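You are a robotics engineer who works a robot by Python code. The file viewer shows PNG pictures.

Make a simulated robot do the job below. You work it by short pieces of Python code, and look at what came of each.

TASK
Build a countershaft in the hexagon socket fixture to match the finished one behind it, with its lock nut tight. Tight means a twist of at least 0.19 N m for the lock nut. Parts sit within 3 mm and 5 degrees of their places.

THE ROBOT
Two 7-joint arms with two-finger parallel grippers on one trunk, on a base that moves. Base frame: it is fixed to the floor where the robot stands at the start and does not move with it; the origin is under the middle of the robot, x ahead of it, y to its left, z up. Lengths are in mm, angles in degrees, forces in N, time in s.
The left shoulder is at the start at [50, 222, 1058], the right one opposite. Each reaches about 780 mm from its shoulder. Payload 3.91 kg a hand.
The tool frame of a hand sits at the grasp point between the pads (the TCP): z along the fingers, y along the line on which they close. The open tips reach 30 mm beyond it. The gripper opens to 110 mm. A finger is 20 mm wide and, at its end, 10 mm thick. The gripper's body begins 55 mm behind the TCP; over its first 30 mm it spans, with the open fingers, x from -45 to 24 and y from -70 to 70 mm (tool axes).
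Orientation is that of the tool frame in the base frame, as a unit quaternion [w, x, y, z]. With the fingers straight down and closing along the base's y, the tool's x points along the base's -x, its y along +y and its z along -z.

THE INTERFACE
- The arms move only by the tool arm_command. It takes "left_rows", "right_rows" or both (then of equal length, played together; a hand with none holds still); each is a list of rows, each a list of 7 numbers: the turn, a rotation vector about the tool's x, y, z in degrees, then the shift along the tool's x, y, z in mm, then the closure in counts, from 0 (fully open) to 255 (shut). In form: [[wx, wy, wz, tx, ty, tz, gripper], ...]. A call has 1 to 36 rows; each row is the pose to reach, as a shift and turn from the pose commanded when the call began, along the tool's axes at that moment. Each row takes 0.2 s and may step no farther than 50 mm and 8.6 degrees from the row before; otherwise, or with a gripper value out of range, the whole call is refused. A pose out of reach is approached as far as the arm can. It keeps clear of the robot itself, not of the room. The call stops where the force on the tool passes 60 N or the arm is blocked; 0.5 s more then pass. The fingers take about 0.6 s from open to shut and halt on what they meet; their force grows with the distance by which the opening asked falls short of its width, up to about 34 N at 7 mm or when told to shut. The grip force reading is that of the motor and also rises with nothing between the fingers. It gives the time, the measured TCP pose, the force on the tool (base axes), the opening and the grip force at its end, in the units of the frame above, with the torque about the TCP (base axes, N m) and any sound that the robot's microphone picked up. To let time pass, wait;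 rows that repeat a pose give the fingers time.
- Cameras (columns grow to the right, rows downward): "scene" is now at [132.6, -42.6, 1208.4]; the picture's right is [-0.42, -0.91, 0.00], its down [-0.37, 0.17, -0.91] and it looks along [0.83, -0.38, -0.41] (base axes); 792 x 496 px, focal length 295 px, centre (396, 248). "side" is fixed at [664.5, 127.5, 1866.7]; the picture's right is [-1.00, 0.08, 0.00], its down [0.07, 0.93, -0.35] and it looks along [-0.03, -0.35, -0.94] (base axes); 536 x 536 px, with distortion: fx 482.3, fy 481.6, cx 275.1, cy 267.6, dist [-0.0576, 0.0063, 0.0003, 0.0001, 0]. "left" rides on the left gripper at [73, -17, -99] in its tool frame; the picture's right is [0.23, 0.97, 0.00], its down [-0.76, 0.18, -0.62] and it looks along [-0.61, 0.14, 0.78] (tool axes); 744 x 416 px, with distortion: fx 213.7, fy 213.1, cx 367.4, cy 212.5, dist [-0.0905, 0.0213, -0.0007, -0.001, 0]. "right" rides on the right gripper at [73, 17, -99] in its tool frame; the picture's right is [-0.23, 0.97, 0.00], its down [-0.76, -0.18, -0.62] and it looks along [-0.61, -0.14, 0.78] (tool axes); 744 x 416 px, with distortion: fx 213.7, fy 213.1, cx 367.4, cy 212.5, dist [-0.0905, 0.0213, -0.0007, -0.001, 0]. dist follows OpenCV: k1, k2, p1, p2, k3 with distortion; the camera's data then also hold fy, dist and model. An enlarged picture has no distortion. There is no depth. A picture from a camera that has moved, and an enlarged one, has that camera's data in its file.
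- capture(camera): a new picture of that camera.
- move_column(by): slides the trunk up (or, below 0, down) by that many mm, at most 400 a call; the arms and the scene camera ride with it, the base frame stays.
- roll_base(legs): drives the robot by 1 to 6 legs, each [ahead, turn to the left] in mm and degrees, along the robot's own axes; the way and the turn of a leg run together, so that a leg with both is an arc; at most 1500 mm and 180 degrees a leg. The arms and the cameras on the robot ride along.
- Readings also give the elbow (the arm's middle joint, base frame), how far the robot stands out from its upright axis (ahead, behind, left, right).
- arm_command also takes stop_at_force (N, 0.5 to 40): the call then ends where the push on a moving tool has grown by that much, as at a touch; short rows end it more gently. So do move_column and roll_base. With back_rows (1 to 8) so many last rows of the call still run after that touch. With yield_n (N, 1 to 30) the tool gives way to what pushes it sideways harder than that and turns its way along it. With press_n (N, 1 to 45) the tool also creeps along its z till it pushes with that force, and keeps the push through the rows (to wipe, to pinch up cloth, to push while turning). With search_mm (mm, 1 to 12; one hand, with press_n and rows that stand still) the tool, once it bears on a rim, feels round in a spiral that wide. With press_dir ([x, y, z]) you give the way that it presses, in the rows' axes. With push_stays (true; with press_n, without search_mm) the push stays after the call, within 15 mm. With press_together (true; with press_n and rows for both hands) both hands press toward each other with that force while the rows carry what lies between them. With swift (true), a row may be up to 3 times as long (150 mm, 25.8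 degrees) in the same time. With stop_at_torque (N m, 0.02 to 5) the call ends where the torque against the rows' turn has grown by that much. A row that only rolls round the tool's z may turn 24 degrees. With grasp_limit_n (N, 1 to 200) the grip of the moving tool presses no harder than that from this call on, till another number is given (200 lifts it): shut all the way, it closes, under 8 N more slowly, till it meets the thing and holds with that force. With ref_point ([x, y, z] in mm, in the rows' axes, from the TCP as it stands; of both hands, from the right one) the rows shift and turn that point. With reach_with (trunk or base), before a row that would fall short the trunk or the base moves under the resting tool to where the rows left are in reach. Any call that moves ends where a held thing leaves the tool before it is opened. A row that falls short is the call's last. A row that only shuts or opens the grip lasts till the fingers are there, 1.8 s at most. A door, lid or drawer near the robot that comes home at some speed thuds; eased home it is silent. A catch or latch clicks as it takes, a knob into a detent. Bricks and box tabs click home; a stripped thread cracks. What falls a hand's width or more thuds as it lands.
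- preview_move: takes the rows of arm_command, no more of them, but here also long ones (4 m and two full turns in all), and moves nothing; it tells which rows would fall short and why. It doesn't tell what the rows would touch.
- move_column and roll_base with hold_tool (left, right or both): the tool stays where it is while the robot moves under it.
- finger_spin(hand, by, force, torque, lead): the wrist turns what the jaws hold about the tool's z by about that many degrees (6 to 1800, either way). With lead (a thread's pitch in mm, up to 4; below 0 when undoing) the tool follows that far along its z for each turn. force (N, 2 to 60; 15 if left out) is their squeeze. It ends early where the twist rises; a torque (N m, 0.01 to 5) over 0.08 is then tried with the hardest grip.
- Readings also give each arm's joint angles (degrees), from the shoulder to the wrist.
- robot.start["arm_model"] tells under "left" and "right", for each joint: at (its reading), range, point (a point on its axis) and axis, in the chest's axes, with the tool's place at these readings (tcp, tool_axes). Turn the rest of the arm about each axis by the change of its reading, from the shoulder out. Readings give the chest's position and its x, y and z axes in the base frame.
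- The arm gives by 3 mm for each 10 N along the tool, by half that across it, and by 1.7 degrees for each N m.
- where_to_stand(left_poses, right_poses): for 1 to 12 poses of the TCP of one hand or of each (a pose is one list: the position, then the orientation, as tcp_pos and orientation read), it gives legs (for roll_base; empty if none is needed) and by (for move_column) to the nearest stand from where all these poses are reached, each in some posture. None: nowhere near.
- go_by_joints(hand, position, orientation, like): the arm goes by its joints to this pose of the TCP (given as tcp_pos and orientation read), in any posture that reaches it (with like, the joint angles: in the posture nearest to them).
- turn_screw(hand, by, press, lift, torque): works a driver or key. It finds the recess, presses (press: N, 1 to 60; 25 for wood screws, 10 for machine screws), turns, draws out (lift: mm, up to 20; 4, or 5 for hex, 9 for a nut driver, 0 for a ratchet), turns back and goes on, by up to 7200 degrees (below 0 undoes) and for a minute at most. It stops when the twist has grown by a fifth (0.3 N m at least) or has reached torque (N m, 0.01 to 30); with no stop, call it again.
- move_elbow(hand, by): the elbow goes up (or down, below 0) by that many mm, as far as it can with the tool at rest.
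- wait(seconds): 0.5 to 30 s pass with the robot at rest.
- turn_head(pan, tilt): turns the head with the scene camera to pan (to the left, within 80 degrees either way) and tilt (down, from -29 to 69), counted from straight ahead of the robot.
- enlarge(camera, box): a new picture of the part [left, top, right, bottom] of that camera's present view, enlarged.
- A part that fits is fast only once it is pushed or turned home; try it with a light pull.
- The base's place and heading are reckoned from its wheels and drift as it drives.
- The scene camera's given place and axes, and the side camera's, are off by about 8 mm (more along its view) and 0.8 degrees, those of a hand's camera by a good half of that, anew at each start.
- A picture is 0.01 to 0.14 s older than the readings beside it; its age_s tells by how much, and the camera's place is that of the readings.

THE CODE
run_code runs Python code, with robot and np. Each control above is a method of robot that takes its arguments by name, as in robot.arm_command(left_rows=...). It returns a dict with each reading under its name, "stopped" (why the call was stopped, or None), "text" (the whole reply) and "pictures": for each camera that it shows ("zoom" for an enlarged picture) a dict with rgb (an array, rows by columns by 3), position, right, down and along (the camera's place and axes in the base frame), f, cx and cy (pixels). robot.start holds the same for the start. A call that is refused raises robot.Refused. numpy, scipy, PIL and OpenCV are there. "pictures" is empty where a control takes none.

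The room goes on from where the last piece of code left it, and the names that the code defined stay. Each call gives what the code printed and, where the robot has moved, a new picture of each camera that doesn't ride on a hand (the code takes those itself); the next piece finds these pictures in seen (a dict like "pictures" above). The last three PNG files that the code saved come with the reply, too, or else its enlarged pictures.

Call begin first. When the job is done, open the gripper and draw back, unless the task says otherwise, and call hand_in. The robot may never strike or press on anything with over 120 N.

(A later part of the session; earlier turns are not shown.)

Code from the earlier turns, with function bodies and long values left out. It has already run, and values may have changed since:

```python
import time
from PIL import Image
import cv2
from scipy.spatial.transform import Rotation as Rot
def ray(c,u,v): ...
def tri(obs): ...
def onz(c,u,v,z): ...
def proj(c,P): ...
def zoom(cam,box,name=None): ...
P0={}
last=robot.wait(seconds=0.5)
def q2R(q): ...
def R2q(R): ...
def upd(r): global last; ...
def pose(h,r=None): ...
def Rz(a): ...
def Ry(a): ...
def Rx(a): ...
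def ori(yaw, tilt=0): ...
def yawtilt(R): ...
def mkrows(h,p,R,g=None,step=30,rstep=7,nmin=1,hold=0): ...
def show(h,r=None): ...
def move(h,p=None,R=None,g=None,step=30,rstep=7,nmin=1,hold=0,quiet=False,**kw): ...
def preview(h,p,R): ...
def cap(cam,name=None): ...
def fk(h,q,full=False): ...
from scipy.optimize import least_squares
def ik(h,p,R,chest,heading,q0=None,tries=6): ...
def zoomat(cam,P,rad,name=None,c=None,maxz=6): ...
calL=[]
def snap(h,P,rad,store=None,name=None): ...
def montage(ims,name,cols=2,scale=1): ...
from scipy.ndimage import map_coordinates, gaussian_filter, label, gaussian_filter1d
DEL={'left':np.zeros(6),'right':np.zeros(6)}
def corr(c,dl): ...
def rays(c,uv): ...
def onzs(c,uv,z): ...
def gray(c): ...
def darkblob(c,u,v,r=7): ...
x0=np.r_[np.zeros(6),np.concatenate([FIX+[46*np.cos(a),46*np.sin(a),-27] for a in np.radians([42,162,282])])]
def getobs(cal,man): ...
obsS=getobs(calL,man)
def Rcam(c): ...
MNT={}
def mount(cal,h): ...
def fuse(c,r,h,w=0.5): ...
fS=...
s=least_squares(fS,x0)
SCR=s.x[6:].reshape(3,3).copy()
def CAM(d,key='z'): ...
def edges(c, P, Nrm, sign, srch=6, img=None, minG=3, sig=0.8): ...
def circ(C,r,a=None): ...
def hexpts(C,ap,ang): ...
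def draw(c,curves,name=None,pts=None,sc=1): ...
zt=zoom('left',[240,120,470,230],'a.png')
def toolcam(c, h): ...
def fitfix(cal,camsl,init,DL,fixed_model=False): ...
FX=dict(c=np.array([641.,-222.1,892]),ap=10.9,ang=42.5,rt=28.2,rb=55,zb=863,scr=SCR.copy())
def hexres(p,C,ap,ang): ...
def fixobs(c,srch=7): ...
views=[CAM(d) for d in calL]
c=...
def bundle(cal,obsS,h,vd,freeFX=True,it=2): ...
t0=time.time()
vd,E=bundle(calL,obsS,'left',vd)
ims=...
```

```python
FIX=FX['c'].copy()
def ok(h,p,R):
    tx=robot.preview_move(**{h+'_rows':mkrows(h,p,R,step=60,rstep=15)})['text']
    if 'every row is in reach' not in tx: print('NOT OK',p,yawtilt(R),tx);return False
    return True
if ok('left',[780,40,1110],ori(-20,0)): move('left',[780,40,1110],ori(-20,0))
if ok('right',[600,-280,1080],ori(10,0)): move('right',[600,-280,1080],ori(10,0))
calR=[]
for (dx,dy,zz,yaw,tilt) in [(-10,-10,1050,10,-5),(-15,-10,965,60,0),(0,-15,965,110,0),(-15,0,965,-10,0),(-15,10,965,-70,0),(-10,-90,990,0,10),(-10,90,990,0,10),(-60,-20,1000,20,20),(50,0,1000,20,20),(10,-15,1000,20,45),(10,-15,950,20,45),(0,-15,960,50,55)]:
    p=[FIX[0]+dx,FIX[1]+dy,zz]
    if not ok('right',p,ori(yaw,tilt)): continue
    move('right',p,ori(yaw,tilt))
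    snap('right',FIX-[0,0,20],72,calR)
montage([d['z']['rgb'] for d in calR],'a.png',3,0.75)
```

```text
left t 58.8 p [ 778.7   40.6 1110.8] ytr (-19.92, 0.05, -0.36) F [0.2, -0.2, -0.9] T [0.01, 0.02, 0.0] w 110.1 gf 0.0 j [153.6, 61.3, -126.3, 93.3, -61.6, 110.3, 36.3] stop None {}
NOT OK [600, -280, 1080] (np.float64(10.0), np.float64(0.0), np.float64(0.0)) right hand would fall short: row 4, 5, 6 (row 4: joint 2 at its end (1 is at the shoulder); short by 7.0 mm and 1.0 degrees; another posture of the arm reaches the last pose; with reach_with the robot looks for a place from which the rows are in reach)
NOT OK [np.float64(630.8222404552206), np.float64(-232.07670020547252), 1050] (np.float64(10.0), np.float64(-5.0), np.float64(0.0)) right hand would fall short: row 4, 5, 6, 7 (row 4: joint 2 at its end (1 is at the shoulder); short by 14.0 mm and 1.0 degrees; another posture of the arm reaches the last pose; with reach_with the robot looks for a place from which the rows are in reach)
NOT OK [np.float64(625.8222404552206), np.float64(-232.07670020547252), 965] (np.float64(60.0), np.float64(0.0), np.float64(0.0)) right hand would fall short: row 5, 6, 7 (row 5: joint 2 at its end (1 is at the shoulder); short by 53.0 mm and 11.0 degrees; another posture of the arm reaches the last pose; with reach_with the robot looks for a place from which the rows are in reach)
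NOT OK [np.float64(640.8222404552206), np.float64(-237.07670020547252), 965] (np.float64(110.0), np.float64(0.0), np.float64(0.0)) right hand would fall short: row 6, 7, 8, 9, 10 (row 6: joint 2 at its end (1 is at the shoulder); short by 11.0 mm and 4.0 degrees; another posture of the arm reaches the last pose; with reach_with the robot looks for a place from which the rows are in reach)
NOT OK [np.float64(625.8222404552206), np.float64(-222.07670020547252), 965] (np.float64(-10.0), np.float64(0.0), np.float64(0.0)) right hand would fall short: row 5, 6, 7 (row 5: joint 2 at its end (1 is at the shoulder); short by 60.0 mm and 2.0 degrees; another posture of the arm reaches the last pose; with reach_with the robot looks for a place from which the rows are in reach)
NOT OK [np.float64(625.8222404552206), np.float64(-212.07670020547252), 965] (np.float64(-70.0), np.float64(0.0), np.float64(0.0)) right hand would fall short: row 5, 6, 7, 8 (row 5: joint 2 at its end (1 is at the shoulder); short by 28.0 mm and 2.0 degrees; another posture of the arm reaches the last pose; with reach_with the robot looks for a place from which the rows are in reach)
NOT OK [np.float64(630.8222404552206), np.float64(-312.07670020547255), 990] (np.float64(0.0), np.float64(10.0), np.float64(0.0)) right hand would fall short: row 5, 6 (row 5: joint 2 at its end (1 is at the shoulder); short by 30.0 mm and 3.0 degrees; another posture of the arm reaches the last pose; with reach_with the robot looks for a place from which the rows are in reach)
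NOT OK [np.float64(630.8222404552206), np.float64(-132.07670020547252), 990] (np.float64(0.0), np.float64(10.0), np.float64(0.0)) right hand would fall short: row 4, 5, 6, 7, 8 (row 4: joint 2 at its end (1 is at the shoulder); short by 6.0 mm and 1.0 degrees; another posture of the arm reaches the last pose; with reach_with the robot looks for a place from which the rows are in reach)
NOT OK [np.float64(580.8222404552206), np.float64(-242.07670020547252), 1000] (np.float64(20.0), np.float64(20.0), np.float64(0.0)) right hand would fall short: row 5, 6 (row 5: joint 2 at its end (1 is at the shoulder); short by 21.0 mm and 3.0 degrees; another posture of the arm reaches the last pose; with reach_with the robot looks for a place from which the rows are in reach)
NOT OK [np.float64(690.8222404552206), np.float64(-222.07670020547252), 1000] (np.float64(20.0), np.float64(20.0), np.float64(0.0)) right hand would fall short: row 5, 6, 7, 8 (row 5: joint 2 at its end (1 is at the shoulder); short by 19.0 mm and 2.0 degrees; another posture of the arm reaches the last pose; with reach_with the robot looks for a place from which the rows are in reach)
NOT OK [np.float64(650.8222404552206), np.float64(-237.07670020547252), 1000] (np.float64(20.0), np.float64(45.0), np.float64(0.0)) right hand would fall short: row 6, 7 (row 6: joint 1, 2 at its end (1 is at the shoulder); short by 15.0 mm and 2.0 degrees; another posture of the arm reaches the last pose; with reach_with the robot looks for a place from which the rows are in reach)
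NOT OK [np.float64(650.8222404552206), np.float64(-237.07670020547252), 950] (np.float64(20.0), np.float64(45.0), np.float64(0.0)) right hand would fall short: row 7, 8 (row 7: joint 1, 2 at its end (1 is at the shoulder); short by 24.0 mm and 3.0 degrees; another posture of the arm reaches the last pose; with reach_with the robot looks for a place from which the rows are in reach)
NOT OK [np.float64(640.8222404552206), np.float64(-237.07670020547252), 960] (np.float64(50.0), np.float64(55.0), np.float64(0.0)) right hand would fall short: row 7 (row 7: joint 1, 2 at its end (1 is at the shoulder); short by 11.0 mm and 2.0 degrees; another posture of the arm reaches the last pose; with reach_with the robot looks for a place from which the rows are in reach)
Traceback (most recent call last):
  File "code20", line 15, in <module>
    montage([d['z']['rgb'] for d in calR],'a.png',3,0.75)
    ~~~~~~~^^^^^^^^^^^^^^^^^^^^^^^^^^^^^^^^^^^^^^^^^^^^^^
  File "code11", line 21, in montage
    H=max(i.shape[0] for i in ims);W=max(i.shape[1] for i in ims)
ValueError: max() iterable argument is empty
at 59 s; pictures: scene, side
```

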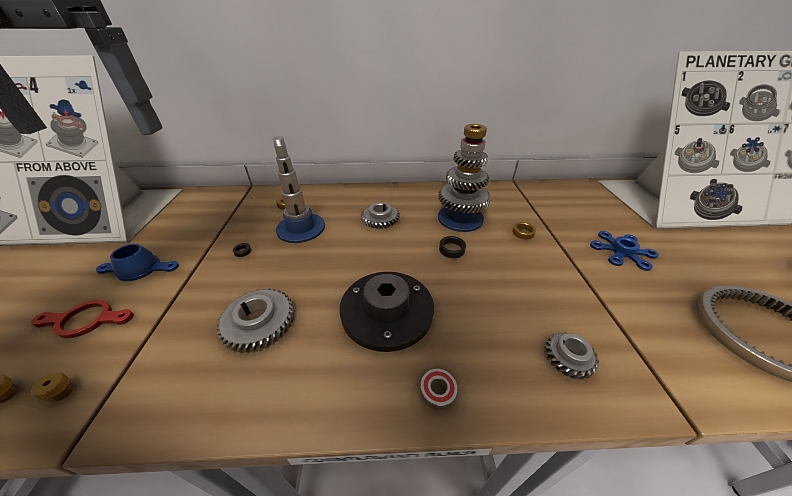

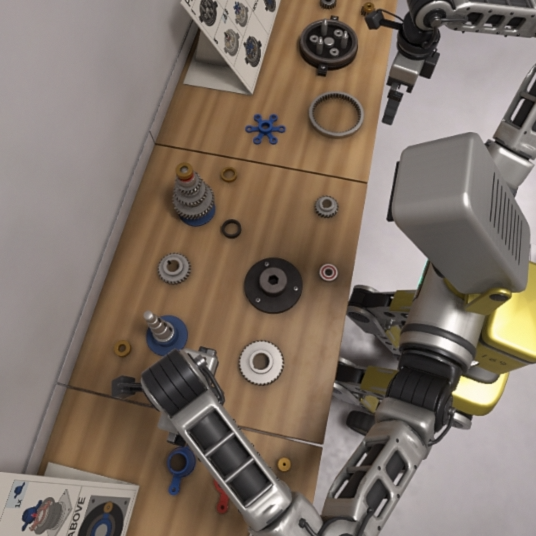

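```python
def chest(r=None):
    r=r or last; return np.array(r['chest position']),r['robot x, y, heading'][2]
def fkw(h,q):
    c,hd=chest();p,R,pts=fk(h,q,True);Rb=Rz(hd);return c+Rb@p,Rb@R,[c+Rb@x for x in pts]
q0=np.array(last['right_joint angles'])
tgt=[520,-430,1170];Rt=ori(-10,0)
q1,e=ik('right',tgt,Rt,*chest(),q0=np.array([140,40,-118,100,-45,95,30.]));print(q1,e)
for u in np.linspace(0,1,9):
    p,R,pts=fkw('right',q0+(q1-q0)*u);print(p,pts[3],R[:,2])
```

```text
[ 143.03   36.03 -104.34   89.17  -47.45  108.4    36.35] 0.0005425039260091374
[ 377.62 -493.09 1151.28] [  96.23 -489.93 1275.93] [ 0.  0. -1.]
[ 339.97 -538.5  1150.42] [  43.08 -512.67 1213.95] [ 0.21  0.16 -0.96]
[ 328.81 -566.14 1129.22] [  28.68 -540.98 1145.78] [ 0.36  0.33 -0.87]
[ 350.12 -573.99 1106.68] [  52.01 -572.16 1090.8 ] [ 0.41  0.48 -0.77]
[ 394.05 -560.64 1097.44] [ 103.09 -599.99 1064.59] [ 0.36  0.6  -0.72]
[ 443.29 -528.78 1104.53] [ 166.02 -616.43 1074.57] [ 0.25  0.62 -0.74]
[ 483.64 -487.55 1121.78] [ 223.5  -613.91 1118.25] [ 0.12  0.53 -0.84]
[ 509.29 -450.64 1143.  ] [ 261.45 -587.46 1184.36] [ 0.04  0.31 -0.95]
[ 520. -430. 1170.] [ 272.3  -536.21 1256.27] [ 0.  0. -1.]
at 59 s; pictures: none, as the robot has not moved
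```

```python
r=upd(robot.go_by_joints(hand='right',position=tgt,orientation=R2q(Rt),like=[float(x) for x in q1]));show('right')
assert ok('right',[600,-280,1080],ori(10,0))
move('right',[600,-280,1080],ori(10,0))
calR=[]
for (dx,dy,zz,yaw,tilt) in [(-10,-10,1050,10,-5),(-15,-10,965,60,0),(0,-15,965,110,0),(-15,0,965,-10,0),(-15,10,965,-70,0),(-10,-90,990,0,10),(-10,90,990,0,10),(-60,-20,1000,20,20),(50,0,1000,20,20),(10,-15,1000,20,45),(10,-15,950,20,45),(0,-15,960,50,55)]:
    p=[FIX[0]+dx,FIX[1]+dy,zz]
    if not ok('right',p,ori(yaw,tilt)): continue
    move('right',p,ori(yaw,tilt))
    snap('right',FIX-[0,0,20],72,calR)
montage([d['z']['rgb'] for d in calR],'a.png',3,0.75)
```

```text
Traceback (most recent call last):
  File "code22", line 2, in <module>
    r=upd(robot.go_by_joints(hand='right',position=tgt,orientation=R2q(Rt),like=[float(x) for x in q1]));show('right')
          ~~~~~~~~~~~~~~~~~~^^^^^^^^^^^^^^^^^^^^^^^^^^^^^^^^^^^^^^^^^^^^^^^^^^^^^^^^^^^^^^^^^^^^^^^^^^^
Refused: it found no way there; nothing moved
at 59 s; pictures: scene, side
```

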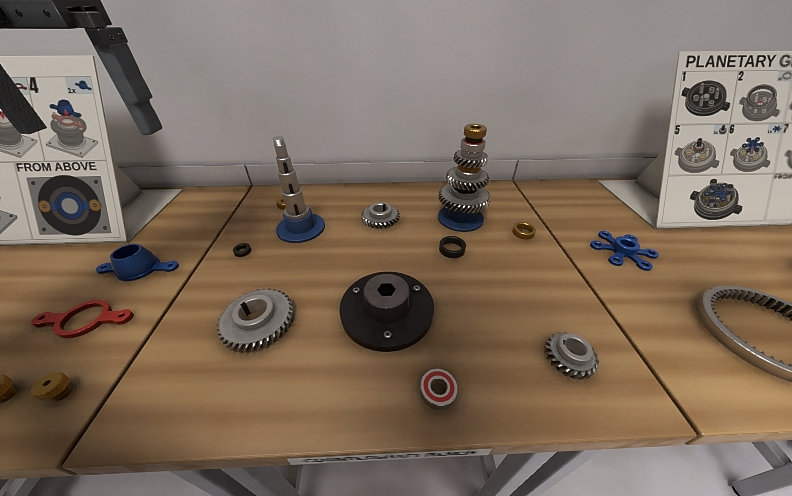

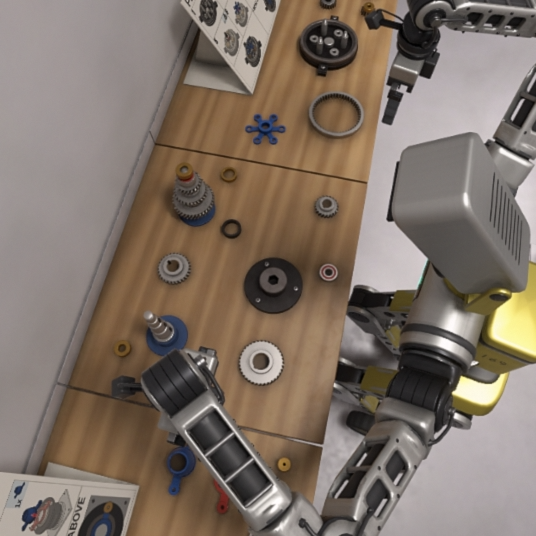

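```python
def goq(h,q):
    p,R,_=fkw(h,q)
    r=upd(robot.go_by_joints(hand=h,position=[float(x) for x in p],orientation=R2q(R),like=[float(x) for x in q]));show(h);return r
goq('right',(q0+q1)/2)
goq('right',q1)
assert ok('right',[600,-280,1080],ori(10,0))
move('right',[600,-280,1080],ori(10,0))
calR=[]
for (dx,dy,zz,yaw,tilt) in [(-10,-10,1050,10,-5),(-15,-10,965,60,0),(0,-15,965,110,0),(-15,0,965,-10,0),(-15,10,965,-70,0),(-10,-90,990,0,10),(-10,90,990,0,10),(-60,-20,1000,20,20),(50,0,1000,20,20),(10,-15,1000,20,45),(10,-15,950,20,45),(0,-15,960,50,55)]:
    p=[FIX[0]+dx,FIX[1]+dy,zz]
    if not ok('right',p,ori(yaw,tilt)): continue
    move('right',p,ori(yaw,tilt))
    snap('right',FIX-[0,0,20],72,calR)
montage([d['z']['rgb'] for d in calR],'a.png',3,0.75)
```

```text
right t 60.3 p [ 394.7 -561.4 1097.1] ytr (-25.79, 4.94, -44.3) F [0.4, 0.6, -0.4] T [-0.04, 0.01, 0.02] w 110.1 gf 0.1 j [15.5, 109.0, 1.5, 99.1, -25.2, 91.9, 14.3] stop None {}
right t 65.2 p [ 521.1 -430.  1170.2] ytr (-9.98, -0.23, 0.02) F [0.1, 0.6, -0.8] T [-0.03, -0.04, 0.02] w 110.1 gf 0.0 j [143.7, 35.3, -105.4, 88.6, -46.8, 108.1, 35.6] stop None {}
right t 67.0 p [ 599.  -279.8 1078.3] ytr (10.1, 0.08, 0.35) F [-0.4, -0.1, 0.2] T [-0.01, -0.04, 0.01] w 110.1 gf 0.1 j [132.9, 12.5, -102.0, 89.5, -48.7, 89.9, 33.8] stop None {}
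right t 68.0 p [ 632.2 -231.7 1052.5] ytr (9.86, -4.91, -0.42) F [-0.4, 0.2, -0.4] T [0.0, -0.02, -0.01] w 110.1 gf 0.1 j [127.8, -0.4, -102.5, 76.5, -47.3, 92.2, 33.5] stop None {}
right t 70.5 p [ 625.2 -234.2  965.5] ytr (59.9, -0.2, -0.11) F [0.2, 0.4, 0.5] T [-0.04, -0.01, -0.01] w 110.1 gf 0.0 j [116.6, 4.7, -100.9, 91.9, -63.4, 81.6, -5.9] stop None {}
right t 72.9 p [ 639.9 -235.2  964.9] ytr (110.11, -0.19, 0.13) F [-0.5, -1.2, 0.6] T [0.0, 0.04, 0.0] w 110.1 gf 0.0 j [111.4, 3.9, -96.1, 88.0, -68.6, 86.5, -56.4] stop None {}
right t 77.3 p [ 626.  -221.6  964.5] ytr (-10.21, -0.11, 0.01) F [0.0, -0.2, 0.7] T [0.01, -0.02, -0.01] w 110.1 gf 0.0 j [125.3, 0.5, -109.9, 91.2, -53.2, 73.5, 60.3] stop None {}
right t 79.9 p [ 626.9 -211.8  964. ] ytr (-70.3, -0.09, 0.07) F [-0.1, 0.8, 0.0] T [0.01, 0.03, 0.02] w 110.1 gf 0.1 j [134.4, -5.1, -119.1, 90.3, -40.5, 66.0, 113.7] stop None {}
right t 83.0 p [ 629.3 -312.4  989.6] ytr (-0.23, 9.87, -0.02) F [-0.2, -0.1, -0.4] T [-0.01, -0.01, -0.01] w 110.1 gf 0.0 j [128.6, 17.2, -112.2, 100.7, -61.9, 69.3, 45.5] stop None {}
right t 85.3 p [ 630.6 -131.5  991.2] ytr (0.22, 10.33, 0.13) F [-0.4, 0.1, 0.0] T [0.03, -0.03, 0.0] w 110.1 gf 0.0 j [131.4, -10.6, -103.8, 88.4, -56.2, 68.9, 61.7] stop None {}
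right t 87.3 p [ 581.  -241.7 1000.2] ytr (19.77, 20.0, -0.02) F [0.6, -0.2, -0.1] T [-0.01, 0.0, -0.01] w 110.1 gf 0.0 j [132.8, 19.0, -105.5, 117.8, -67.7, 58.5, 45.1] stop None {}
right t 89.1 p [ 690.7 -220.   996.7] ytr (20.36, 19.56, -0.12) F [0.1, -0.6, 1.1] T [-0.02, -0.03, 0.0] w 110.1 gf 0.0 j [123.1, 4.4, -105.5, 89.5, -66.6, 62.7, 31.7] stop None {}
right t 90.8 p [ 650.  -237.5 1000.5] ytr (19.68, 45.25, 0.09) F [0.4, 0.5, -0.4] T [0.01, -0.03, 0.01] w 110.1 gf 0.2 j [132.3, 18.8, -114.8, 120.6, -104.1, 35.9, 68.8] stop None {}
right t 92.0 p [ 650.8 -237.9  951.6] ytr (20.26, 45.13, 0.19) F [0.4, 0.7, 0.0] T [0.0, -0.01, 0.0] w 110.1 gf 0.1 j [124.9, 17.6, -117.0, 122.3, -119.0, 37.0, 78.0] stop None {}
right t 93.9 p [ 641.1 -237.3  960.8] ytr (49.95, 55.1, -0.1) F [-0.2, -0.1, 0.0] T [-0.01, -0.01, 0.02] w 110.1 gf 0.0 j [133.7, 18.9, -136.3, 118.7, -114.2, -7.9, 50.6] stop None {}
at 94 s; pictures: scene, side, a.png
```

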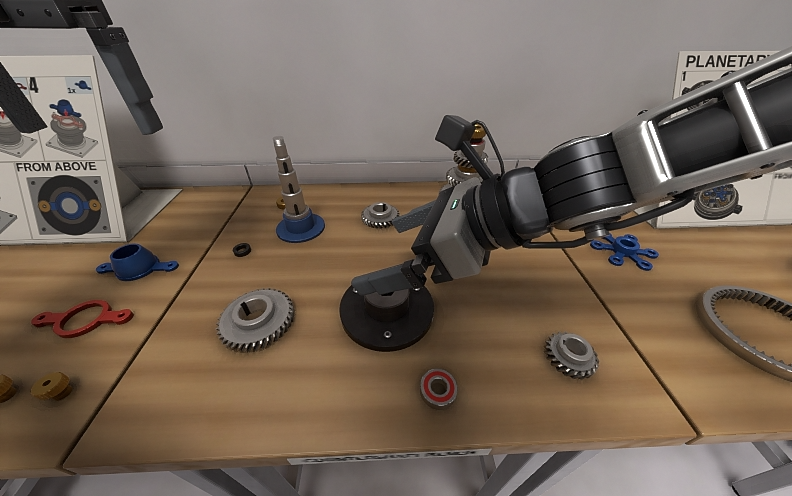

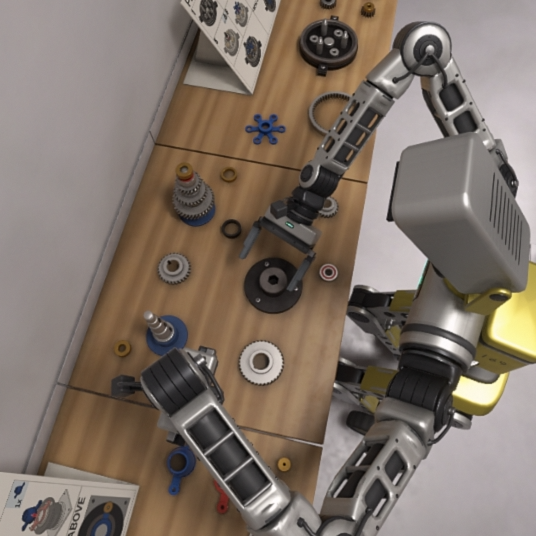

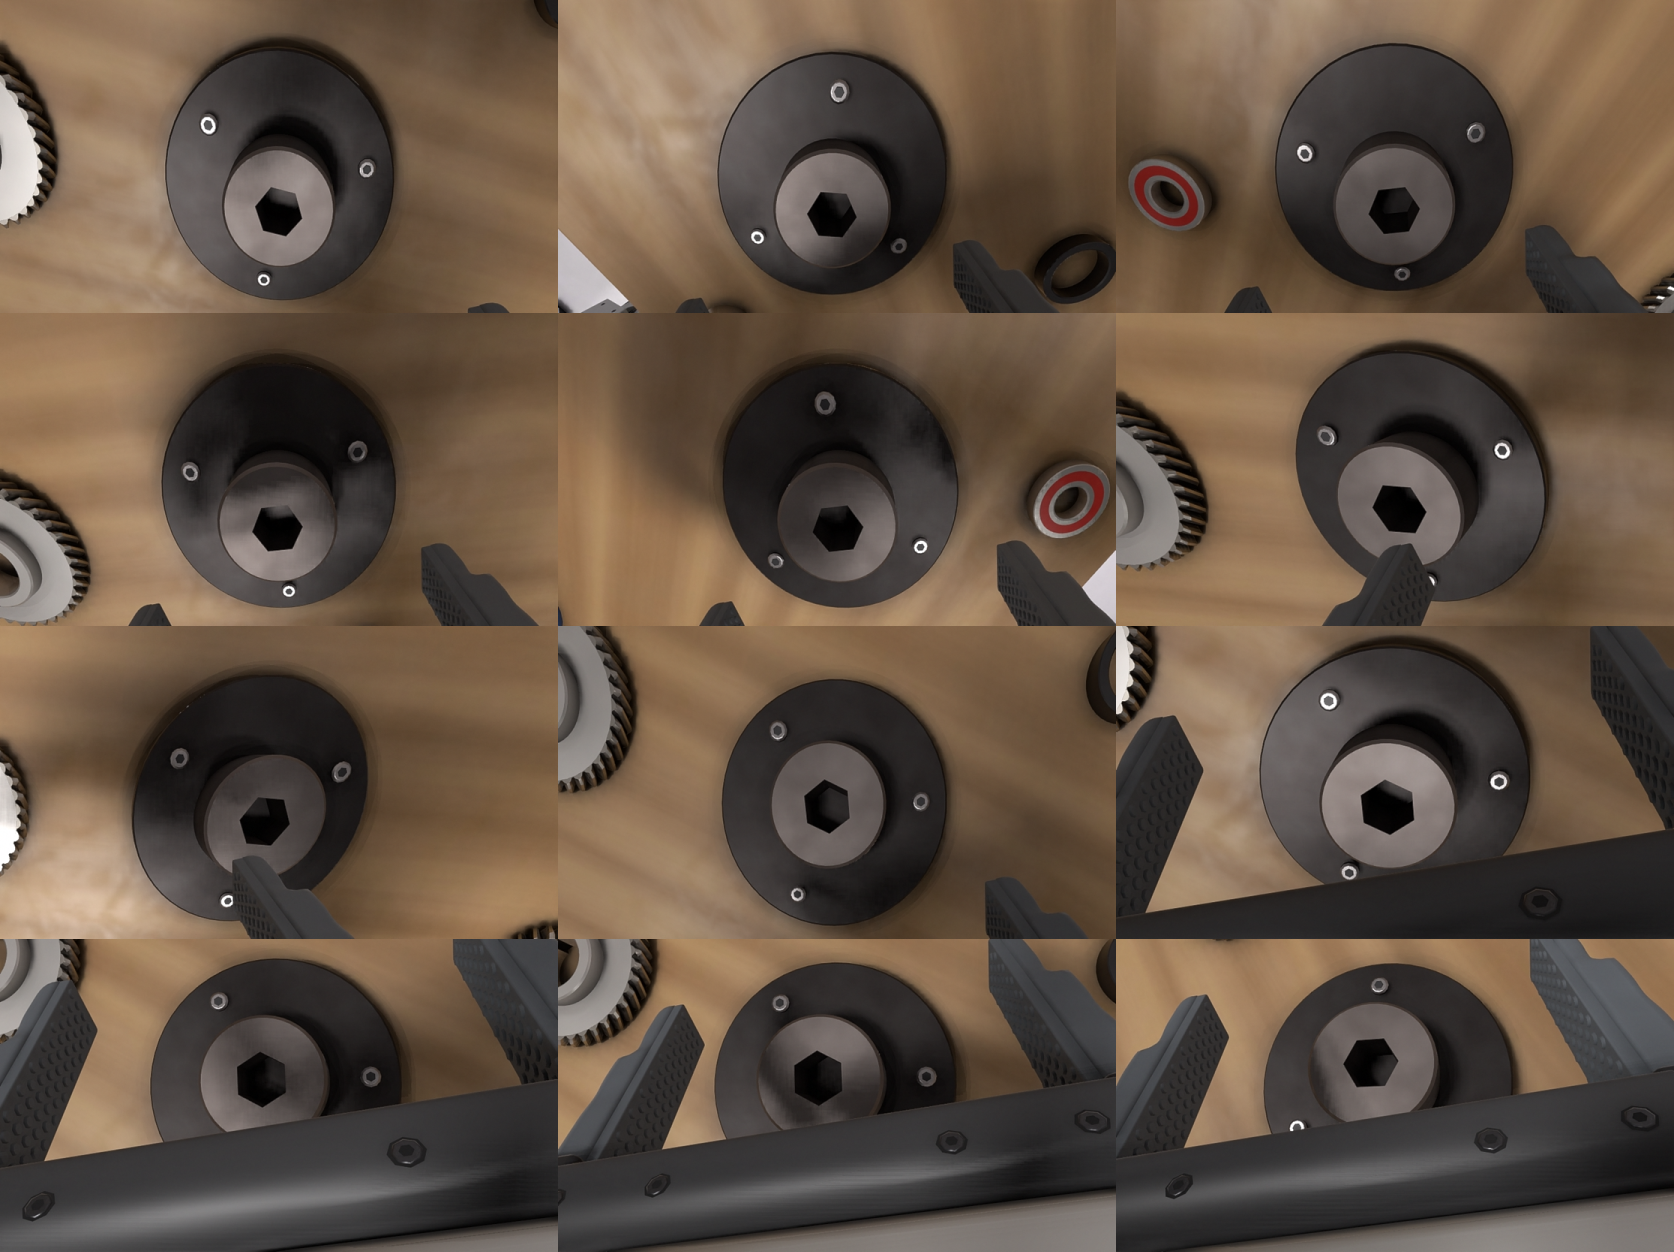

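```python
mr=[[(208,125),(367,169),(264,280)],[(839,91),(757,237),(899,245)],[(1304,153),(1476,132),(1402,273)],[(190,471),(357,451),(289,591)],[(825,403),(775,561),(920,547)],[(1326,436),(1502,450)],[(179,758),(341,771)],[(778,731),(920,801),(797,894)],[(1328,700),(1498,781),(1349,872)],[(218,1001),(371,1076)],[(780,1003),(926,1076)],[(1379,985)]]
mr=[[(u%558,v%313) for u,v in m] for m in mr]
mount(calR,'right')
def getobs(cal,man):
    obs=[]
    for i,d in enumerate(cal):
        for u,v in man[i]:
            b=darkblob(d['z'],u/.75,v/.75,6) or darkblob(d['z'],u/.75,v/.75,8)
            if b is None or np.hypot(b[0]-u/.75,b[1]-v/.75)>2.5: print('fail',i,u,v); b=(u/.75,v/.75)
            p=onzs(d['z'],b,866)[0];a=np.degrees(np.arctan2(*(p-FIX)[1::-1]));k=int(round((a-42)/120))%3
            obs.append((i,k,b))
    return obs
obsR=getobs(calR,mr)
camsR=[fuse(d['z'],d['r'],'right') for d in calR]
def fR(x,free=True):
    dl=x[:6];P=FX['scr']+(x[6:9] if free else 0);res=[]
    for i,k,b in obsR:
        c=corr(camsR[i],dl);res+=list(onzs(c,b,P[k,2])[0,:2]-P[k,:2])
    return np.r_[res,dl[:3]*0.1,dl[3:]*1,x[6:9]*0.01]
s=least_squares(fR,np.zeros(9));print(s.x,np.std(s.fun[:-9]))
s=least_squares(fR,np.zeros(9),args=(False,));print(s.x,np.std(s.fun[:-9]))
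DEL['right']=s.x[:6].copy()
vdR=np.zeros((len(calR),6))
for i,d in enumerate(calR):
    c=CAM(d);ob=[(k,b) for (ii,k,b) in obsR if ii==i]
    f=lambda dl: np.r_[np.concatenate([onzs(corr(c,dl),b,FX['scr'][k,2])[0,:2]-FX['scr'][k,:2] for k,b in ob])/0.1,dl[:3]/0.4,dl[3:]/0.08]
    vdR[i]=least_squares(f,np.zeros(6)).x
vdR,ER=bundle(calR,obsR,'right',vdR,freeFX=False,it=1)
```

```text
[ 73.35  16.49 -98.62] [0.97 1.16 0.7 ]
[  2.12   4.33 -11.61   0.44  -0.32  -0.11  -0.27   0.5    0.64] 0.28711738079505006
[  1.94   4.28 -11.41   0.5   -0.18  -0.09   0.     0.     0.  ] 0.4041956383516495
[  2.33   3.06 -11.39   0.24  -0.26  -0.09] {'c': array([ 640.82, -222.08,  892.07]), 'ap': np.float64(11.032378286892207), 'ang': np.float64(43.02193593136865), 'rt': np.float64(28.557774465086926), 'rb': 55, 'zb': 863, 'scr': array([[ 677.42, -187.86,  865.92],
       [ 592.9 , -207.47,  865.96],
       [ 652.1 , -270.94,  865.67]])} 503.82954821101833 1608 [0.3  0.28 0.63 0.04 0.03 0.02]
at 94 s; pictures: none, as the robot has not moved
```

```python
TZ=852.
OB={'model':[(np.array([805.,-424]),[(TZ,TZ+60,46),(TZ+60,TZ+125,36),(TZ+125,1035,19)])],
    'shaft':[(np.array([877.,-124]),[(TZ,TZ+8,42),(TZ,TZ+40,25),(TZ+40,1024,17)])],
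    'fix':[(FIX[:2],[(TZ,867,63),(TZ,892,30)])],
    'big':[(np.array([680.,-53]),[(TZ,TZ+24,44)])]}
def handpts(h,w=110):
    P=[];sy=-1 if h=='left' else 1
    g=lambda a,b,n_: np.linspace(a,b,n_)
    for s_ in(-1,1):
        P+=[[x,s_*y,z] for x in(-10,0,10) for y in(w/2,w/2+10) for z in g(0,30,5)]
        P+=[[x,s_*y,z] for x in(-11,0,11) for y in(w/2,w/2+17) for z in g(-55,0,7)]
    P+=[[x,y,z] for x in g(-45,24,8) for y in g(-72,72,15) for z in(-55,-70,-85)]
    P+=[[x,y,z] for x in g(-50,35,9) for y in g(-72,72,15) for z in(-88,-105,-125)]
    P+=[[46*np.cos(a),46*np.sin(a),z] for a in g(0,6.28,16) for z in g(-125,-235,8)]
    P+=[[81+dx,sy*19+dy,-109+dz] for dx in(-18,0,18) for dy in(-18,0,18) for dz in(-18,0,18)]
    return np.array(P,float)
def clear(h,p,R,w=None,skip=()):
    w=last[h+'_width'] if w is None else w
    Q=handpts(h,w)@R.T+np.array(p);out={'table':Q[:,2].min()-TZ}
    for k,ob in OB.items():
        if k in skip: continue
        m=1e9
        for c,segs in ob:
            dr=np.linalg.norm(Q[:,:2]-c,axis=1)
            for z0,z1,r_ in segs:
                a=dr-r_;b=np.maximum(Q[:,2]-z1,z0-Q[:,2])
                m=min(m,np.where((a<0)&(b<0),np.maximum(a,b),np.hypot(np.maximum(a,0),np.maximum(b,0))).min())
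        out[k]=m
    return out
def pathclear(h,p,R,w=None,skip=()):
    p0,R0=pose(h);wv=Rot.from_matrix(R0.T@R).as_rotvec();o={}
    for u in np.linspace(0,1,16):
        c=clear(h,p0+u*(np.array(p)-p0),R0@Rot.from_rotvec(wv*u).as_matrix(),w,skip)
        for k in c:o[k]=min(o.get(k,1e9),c[k])
    k=min(o,key=o.get);return k,round(float(o[k]),1)
def go(h,p,R,margin=15,skip=(),**kw):
    k,m=pathclear(h,p,R,skip=skip)
    assert m>=margin,('clearance',k,m)
    assert ok(h,p,R)
    return move(h,p,R,**kw)
V={}
def look(h,name,P,rad):
    return snap(h,P,rad,V.setdefault(name,[]))
PE={k:v+[-1.5,-6.5,0] for k,v in P0.items()}
go('right',[600,-245,990],ori(40,20))
go('right',[525,-250,945],ori(40,15));look('right','bearing',PE['bearing'],28)
go('right',[505,-300,950],ori(70,0));look('right','bearing',PE['bearing'],28)
go('right',[500,-410,950],ori(40,5));look('right','small',PE['small']-[0,0,8],38)
go('right',[510,-400,950],ori(-15,20));look('right','small',PE['small']-[0,0,8],38)
go('right',[560,-410,950],ori(-15,20));look('right','small',PE['small']-[0,0,8],38)
go('right',[690,-350,950],ori(0,40));look('right','blk',PE['blk'],30)
montage([d['z']['rgb'] for k in V for d in V[k]],'a.png',2,1)
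```

```text
right t 96.1 p [ 600.8 -245.6  990.1] ytr (39.72, 19.96, 0.35) F [0.9, -0.2, 0.3] T [-0.01, 0.01, -0.01] w 110.1 gf 0.1 j [165.9, -9.9, -146.5, 112.4, -160.8, -35.0, 132.0] stop None {}
right t 97.2 p [ 524.9 -249.9  946.7] ytr (40.13, 15.06, -0.01) F [-0.4, -0.2, -0.4] T [0.0, 0.02, 0.0] w 110.1 gf 0.0 j [169.8, -8.2, -143.8, 128.9, -161.0, -26.3, 132.1] stop None {}
NOT OK [505, -300, 950] (np.float64(70.0), np.float64(0.0), np.float64(0.0)) right hand would fall short: row 2, 3 (row 2: joint 1, 3, 5 at its end (1 is at the shoulder); short by 18.0 mm and 12.0 degrees; another posture of the arm reaches the last pose; with reach_with the robot looks for a place from which the rows are in reach)
Traceback (most recent call last):
  File "code25", line 48, in <module>
    go('right',[505,-300,950],ori(70,0));look('right','bearing',PE['bearing'],28)
    ~~^^^^^^^^^^^^^^^^^^^^^^^^^^^^^^^^^^
  File "code25", line 40, in go
    assert ok(h,p,R)
           ~~^^^^^^^
AssertionError
at 98 s; pictures: scene, side, 229_zoom.png
```

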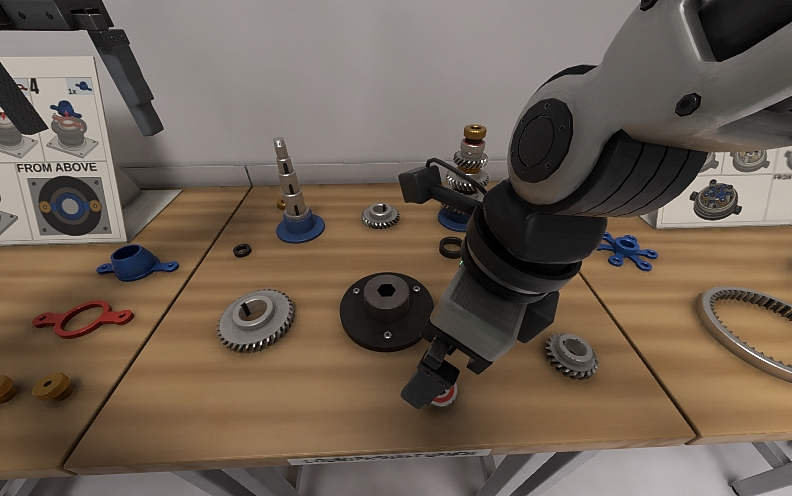

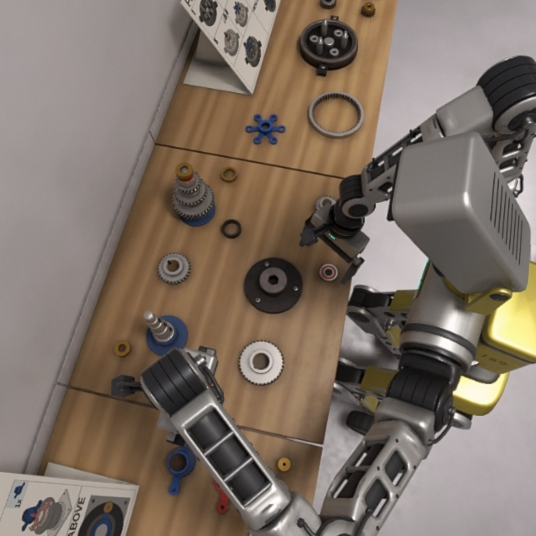

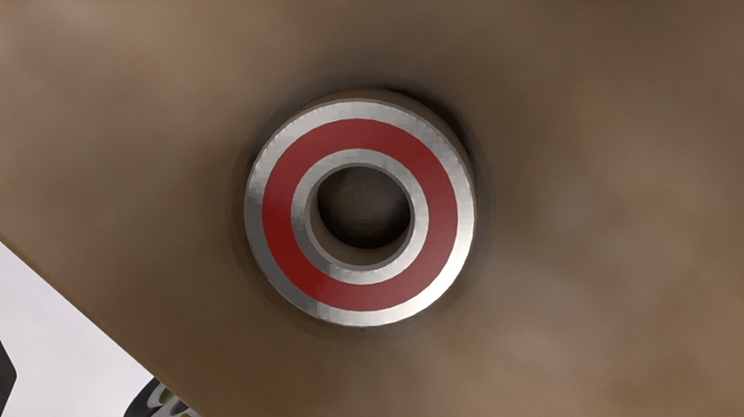

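```python
go('right',[560,-260,1040],ori(40,30))
q0=np.array(last['right_joint angles'])
q1,e=ik('right',[570,-270,1050],ori(30,20),*chest(),q0=np.array([133,15,-105,110,-60,60,40.]));print(q1,e)
for u in np.linspace(0,1,9):
    p,R,pts=fkw('right',q0+(q1-q0)*u);print(p,pts[3],R[:,2],{k:round(v) for k,v in clear('right',p,R).items()})
```

```text
NOT OK [560, -260, 1040] (np.float64(40.0), np.float64(30.0), np.float64(0.0)) right hand would fall short: row 1, 2 (row 1: joint 1, 5 at its end (1 is at the shoulder); short by 36.0 mm and 5.0 degrees; another posture of the arm reaches the last pose; with reach_with the robot looks for a place from which the rows are in reach)
Traceback (most recent call last):
  File "code26", line 2, in <module>
    go('right',[560,-260,1040],ori(40,30))
    ~~^^^^^^^^^^^^^^^^^^^^^^^^^^^^^^^^^^^^
  File "code25", line 40, in go
    assert ok(h,p,R)
           ~~^^^^^^^
AssertionError
at 98 s; pictures: scene, side
```

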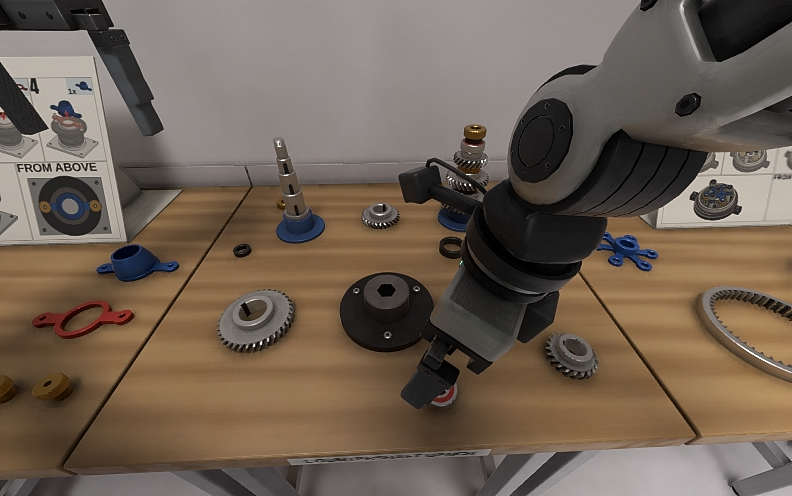

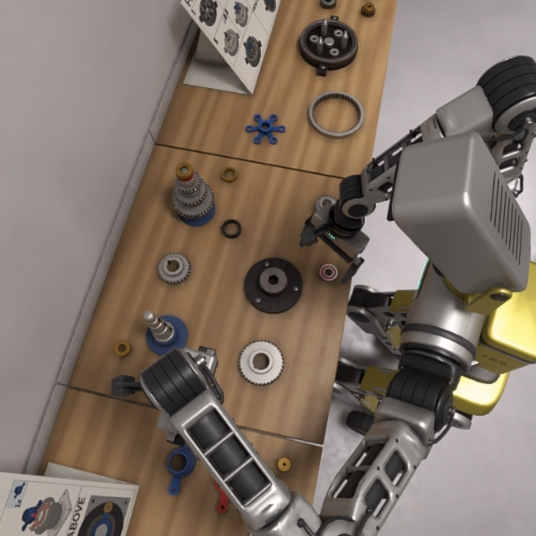

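```python
go('right',[605,-245,990],ori(40,25))
q0=np.array(last['right_joint angles'])
q1,e=ik('right',[590,-270,1050],ori(30,20),*chest(),q0=np.array([133,15,-105,110,-60,60,40.]));print(q1,e)
for u in np.linspace(0,1,9):
    p,R,pts=fkw('right',q0+(q1-q0)*u);print(p,pts[3],R[:,2],{k:round(v) for k,v in clear('right',p,R).items()})
```

```text
right t 98.9 p [ 605.  -245.   986.2] ytr (40.3, 24.82, -0.25) F [0.1, -1.3, 0.6] T [0.01, -0.01, 0.02] w 110.1 gf 0.1 j [163.0, -5.7, -145.7, 114.5, -160.9, -29.4, 129.6] stop None {}
[119.6   26.28 -87.53 110.65 -69.01  77.12  28.53] 0.00010176821961336705
[ 604.89 -243.11  986.01] [ 319.66 -334.35 1334.8 ] [ 0.31  0.27 -0.91] {'table': 102, 'model': 162, 'shaft': 236, 'fix': 69, 'big': 147}
[ 637.52 -195.5  1006.94] [ 332.87 -362.71 1326.42] [ 0.48  0.43 -0.77] {'table': 125, 'model': 176, 'shaft': 185, 'fix': 87, 'big': 124}
[ 664.13 -171.45 1034.79] [ 344.66 -390.67 1314.82] [ 0.62  0.48 -0.62] {'table': 153, 'model': 187, 'shaft': 151, 'fix': 127, 'big': 133}
[ 683.32 -169.95 1058.59] [ 354.67 -417.96 1300.23] [ 0.73  0.44 -0.53] {'table': 178, 'model': 189, 'shaft': 143, 'fix': 157, 'big': 154}
[ 692.23 -184.74 1071.3 ] [ 362.53 -444.33 1282.94] [ 0.78  0.34 -0.52] {'table': 190, 'model': 176, 'shaft': 154, 'fix': 168, 'big': 168}
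[ 687.88 -207.48 1071.61] [ 367.91 -469.52 1263.28] [ 0.77  0.24 -0.59] {'table': 189, 'model': 159, 'shaft': 168, 'fix': 159, 'big': 171}
[ 668.58 -231.   1063.54] [ 370.55 -493.29 1241.66] [ 0.68  0.17 -0.71] {'table': 178, 'model': 147, 'shaft': 189, 'fix': 140, 'big': 170}
[ 634.96 -251.65 1054.06] [ 370.24 -515.41 1218.55] [ 0.52  0.15 -0.84] {'table': 167, 'model': 149, 'shaft': 232, 'fix': 127, 'big': 178}
[ 590. -270. 1050.] [ 366.82 -535.68 1194.45] [ 0.3   0.17 -0.94] {'table': 166, 'model': 168, 'shaft': 283, 'fix': 135, 'big': 205}
at 99 s; pictures: scene, side
```

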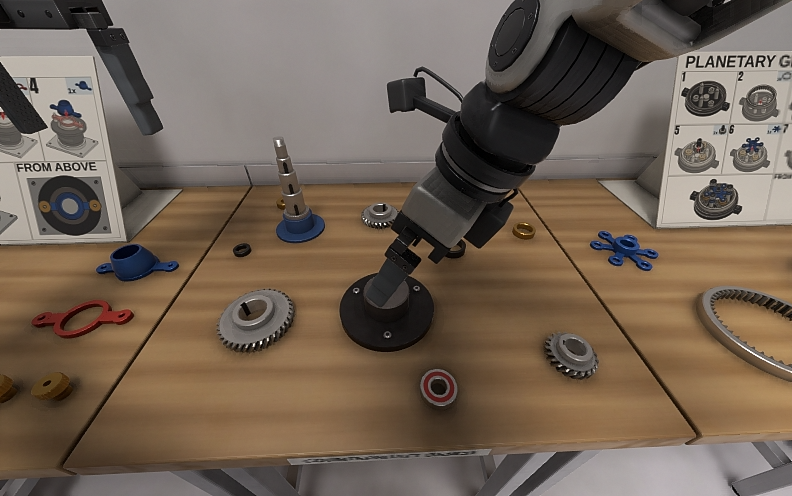

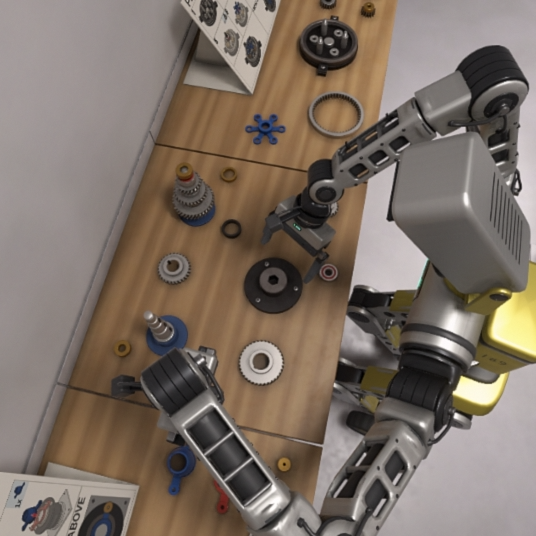

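```python
goq('right',q1)
go('right',[505,-295,950],ori(60,0));look('right','bearing',PE['bearing'],28)
go('right',[500,-410,950],ori(40,5));look('right','small',PE['small']-[0,0,8],38)
go('right',[510,-400,950],ori(-15,15));look('right','small',PE['small']-[0,0,8],38)
go('right',[560,-410,950],ori(-15,20));look('right','small',PE['small']-[0,0,8],38)
go('right',[690,-350,950],ori(-5,35));look('right','blk',PE['blk'],30)
montage([d['z']['rgb'] for k in V for d in V[k]],'a.png',2,1)
```

```text
right t 101.9 p [ 590.7 -269.8 1049.9] ytr (30.03, 19.82, -0.05) F [-0.3, 0.1, 0.2] T [-0.04, 0.02, 0.03] w 110.1 gf 0.0 j [118.7, 25.8, -86.7, 110.5, -69.5, 77.8, 28.7] stop None {}
right t 103.5 p [ 505.2 -296.4  950.7] ytr (60.16, 0.24, 0.27) F [0.9, -0.1, 0.3] T [-0.01, 0.02, 0.02] w 110.1 gf 0.0 j [110.7, 28.4, -92.4, 124.9, -71.0, 85.8, 6.6] stop None {}
right t 105.3 p [ 500.3 -407.9  948.5] ytr (39.81, 5.05, -0.12) F [-1.2, 0.7, -0.2] T [-0.01, -0.01, 0.0] w 110.1 gf 0.0 j [109.0, 52.1, -94.1, 125.5, -74.6, 87.0, 4.9] stop None {}
right t 107.7 p [ 508.3 -400.9  951. ] ytr (-14.94, 14.6, -0.06) F [0.7, 1.0, 0.0] T [-0.02, 0.02, 0.0] w 110.1 gf 0.0 j [114.0, 50.9, -97.8, 132.7, -85.1, 82.4, 68.0] stop None {}
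right t 109.2 p [ 560.6 -410.1  950.4] ytr (-14.95, 20.0, 0.05) F [0.2, 0.1, 0.1] T [0.0, -0.01, -0.01] w 110.1 gf 0.0 j [112.6, 46.1, -99.8, 125.3, -91.8, 78.1, 66.1] stop None {}
right t 111.2 p [ 690.2 -350.6  949.4] ytr (-4.89, 35.21, 0.25) F [0.1, -0.4, 0.6] T [0.02, 0.01, -0.01] w 110.1 gf 0.1 j [106.7, 26.7, -99.7, 108.4, -108.2, 65.9, 64.7] stop None {}
at 112 s; pictures: scene, side, a.png
```

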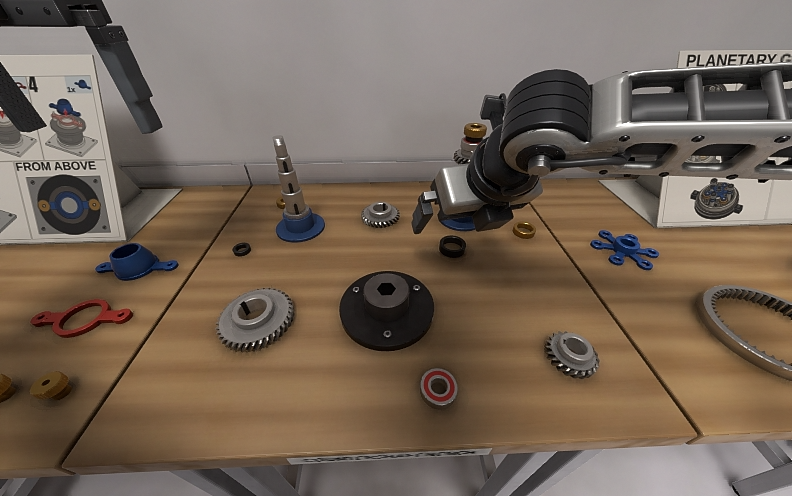

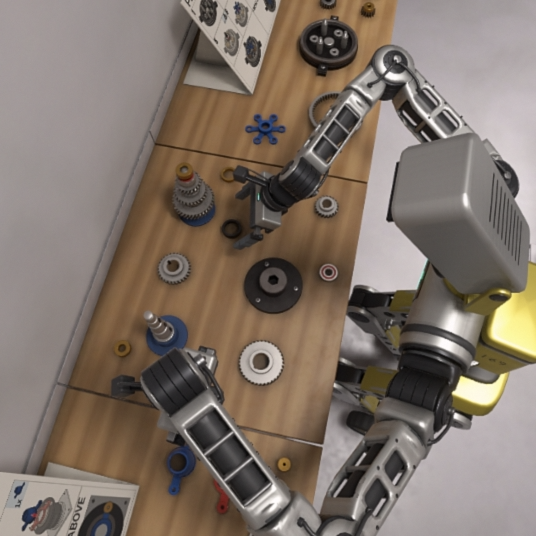

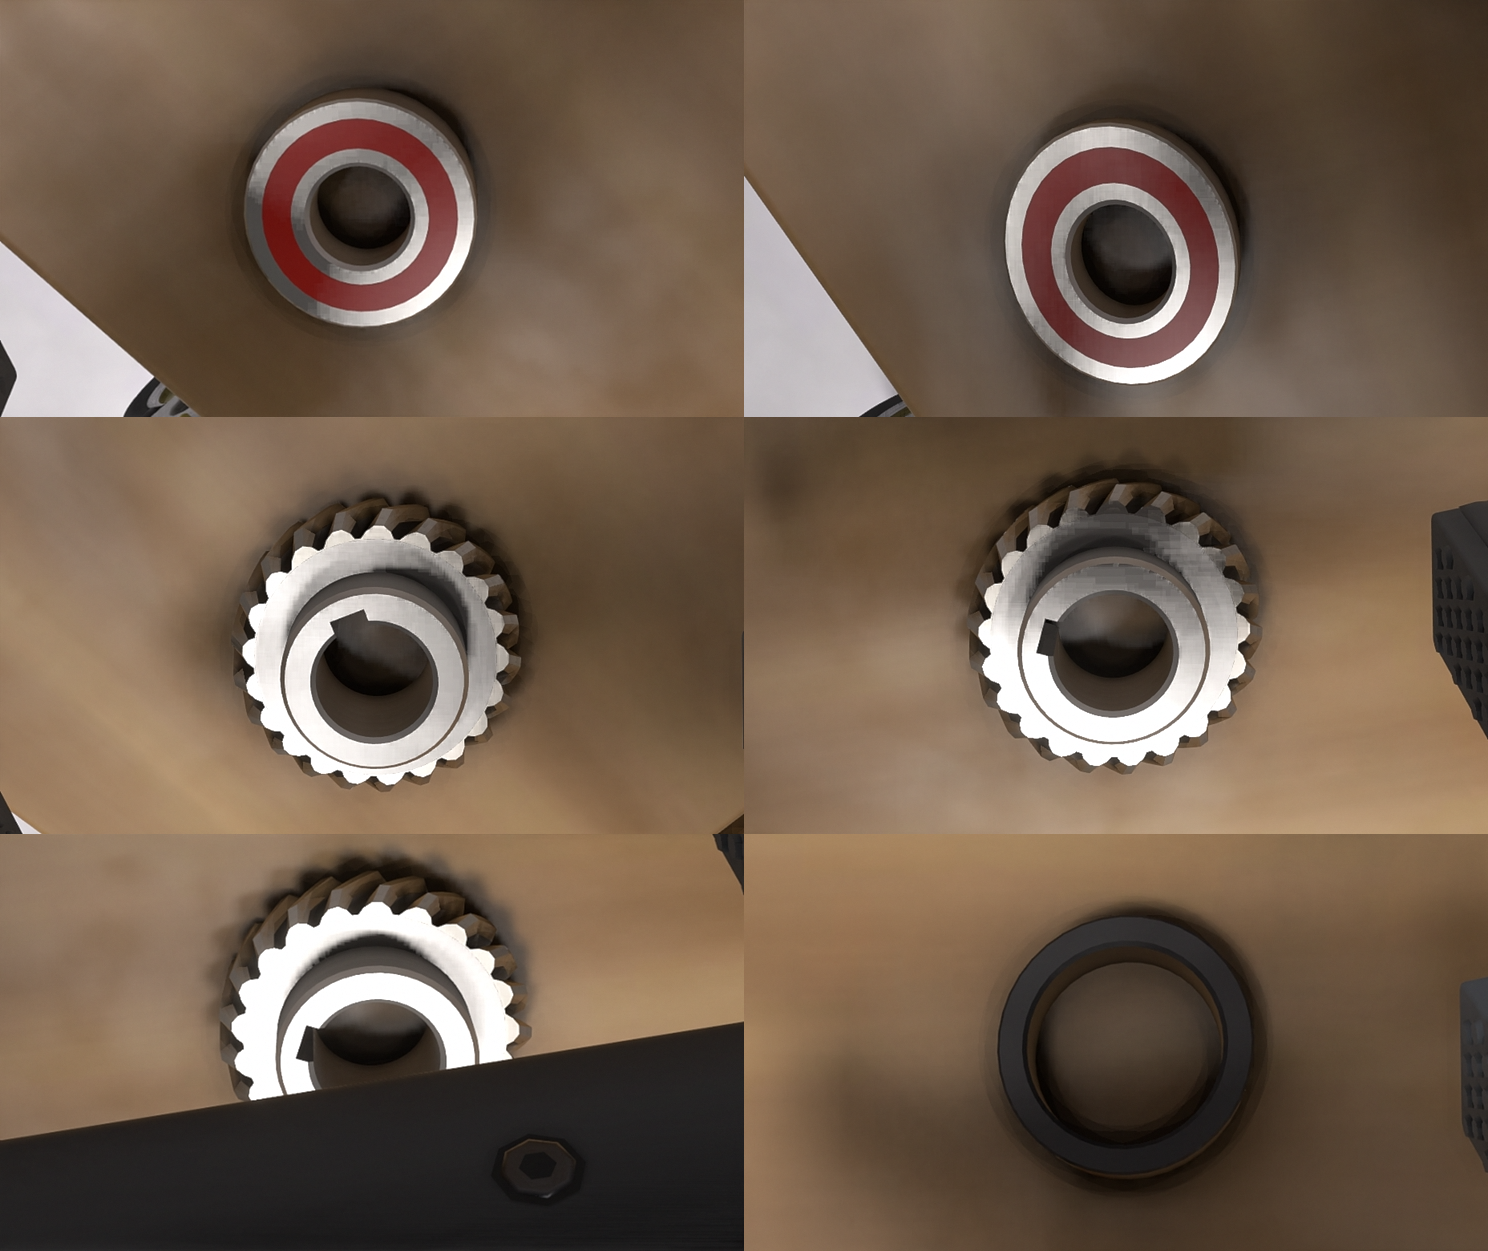

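```python
go('right',[700,-290,945],ori(10,35));look('right','blk',PE['blk'],30)
go('right',[650,-400,950],ori(-15,45));look('right','blk',PE['blk'],30);look('right','brass',PE['brass'],30)
go('right',[690,-500,950],ori(-30,35));look('right','brass',PE['brass'],30)
go('right',[600,-400,1060],ori(-10,15))
go('left',[690,-40,990],ori(-30,10));look('left','big',PE['big']-[0,0,8],52)
go('left',[680,10,970],ori(-70,15));look('left','big',PE['big']-[0,0,8],52)
go('left',[790,0,960],ori(-20,25));look('left','blk2',PE['blk2'],22)
look('left','shaft',[877,-124,930],110)
zoom('scene',[420,115,510,240],'b.png')
montage([d['z']['rgb'] for k in ['blk','brass','big','blk2','shaft'] for d in V[k]][1:],'a.png',2,1)
```

```text
right t 112.9 p [ 701.5 -288.8  946.2] ytr (9.76, 35.06, -0.05) F [0.3, -0.2, 0.5] T [0.03, 0.03, 0.01] w 110.1 gf 0.0 j [104.5, 20.8, -97.9, 105.7, -105.5, 60.5, 53.9] stop None {}
right t 115.2 p [ 648.  -401.6  949.4] ytr (-15.11, 44.83, -0.14) F [0.1, 0.5, -0.1] T [0.0, 0.01, -0.03] w 110.1 gf 0.0 j [106.9, 38.7, -102.5, 123.2, -124.5, 68.9, 80.9] stop None {}
right t 117.4 p [ 690.6 -501.6  948.9] ytr (-30.06, 34.75, 0.19) F [-0.4, 0.4, 0.2] T [0.01, -0.03, -0.01] w 110.1 gf 0.1 j [105.7, 37.4, -102.7, 99.8, -110.6, 70.2, 68.9] stop None {}
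right t 119.5 p [ 598.8 -400.8 1060.7] ytr (-9.95, 15.23, -0.06) F [-0.1, -0.5, -0.3] T [0.04, -0.01, 0.03] w 110.1 gf 0.1 j [119.4, 36.0, -90.0, 103.7, -74.2, 91.1, 50.5] stop None {}
left t 121.1 p [692.2 -39.4 990.2] ytr (-29.65, 10.04, -0.17) F [0.0, 0.4, -0.1] T [0.01, -0.03, 0.04] w 110.1 gf 0.0 j [142.9, 67.7, -121.0, 130.4, -72.4, 87.4, 57.0] stop None {}
left t 123.1 p [678.9   9.7 970.3] ytr (-70.22, 15.15, 0.17) F [0.1, -0.2, 0.1] T [-0.02, 0.02, -0.01] w 110.1 gf 0.0 j [140.9, 89.9, -117.2, 135.8, -74.2, 91.3, 6.5] stop None {}
left t 125.6 p [788.4  -0.4 960.8] ytr (-19.97, 24.89, 0.19) F [0.7, 0.7, 0.4] T [0.01, 0.01, 0.02] w 110.1 gf 0.0 j [137.9, 79.4, -125.0, 125.6, -96.3, 80.1, 53.7] stop None {}
at 127 s; pictures: scene, side, b.png, a.png
```

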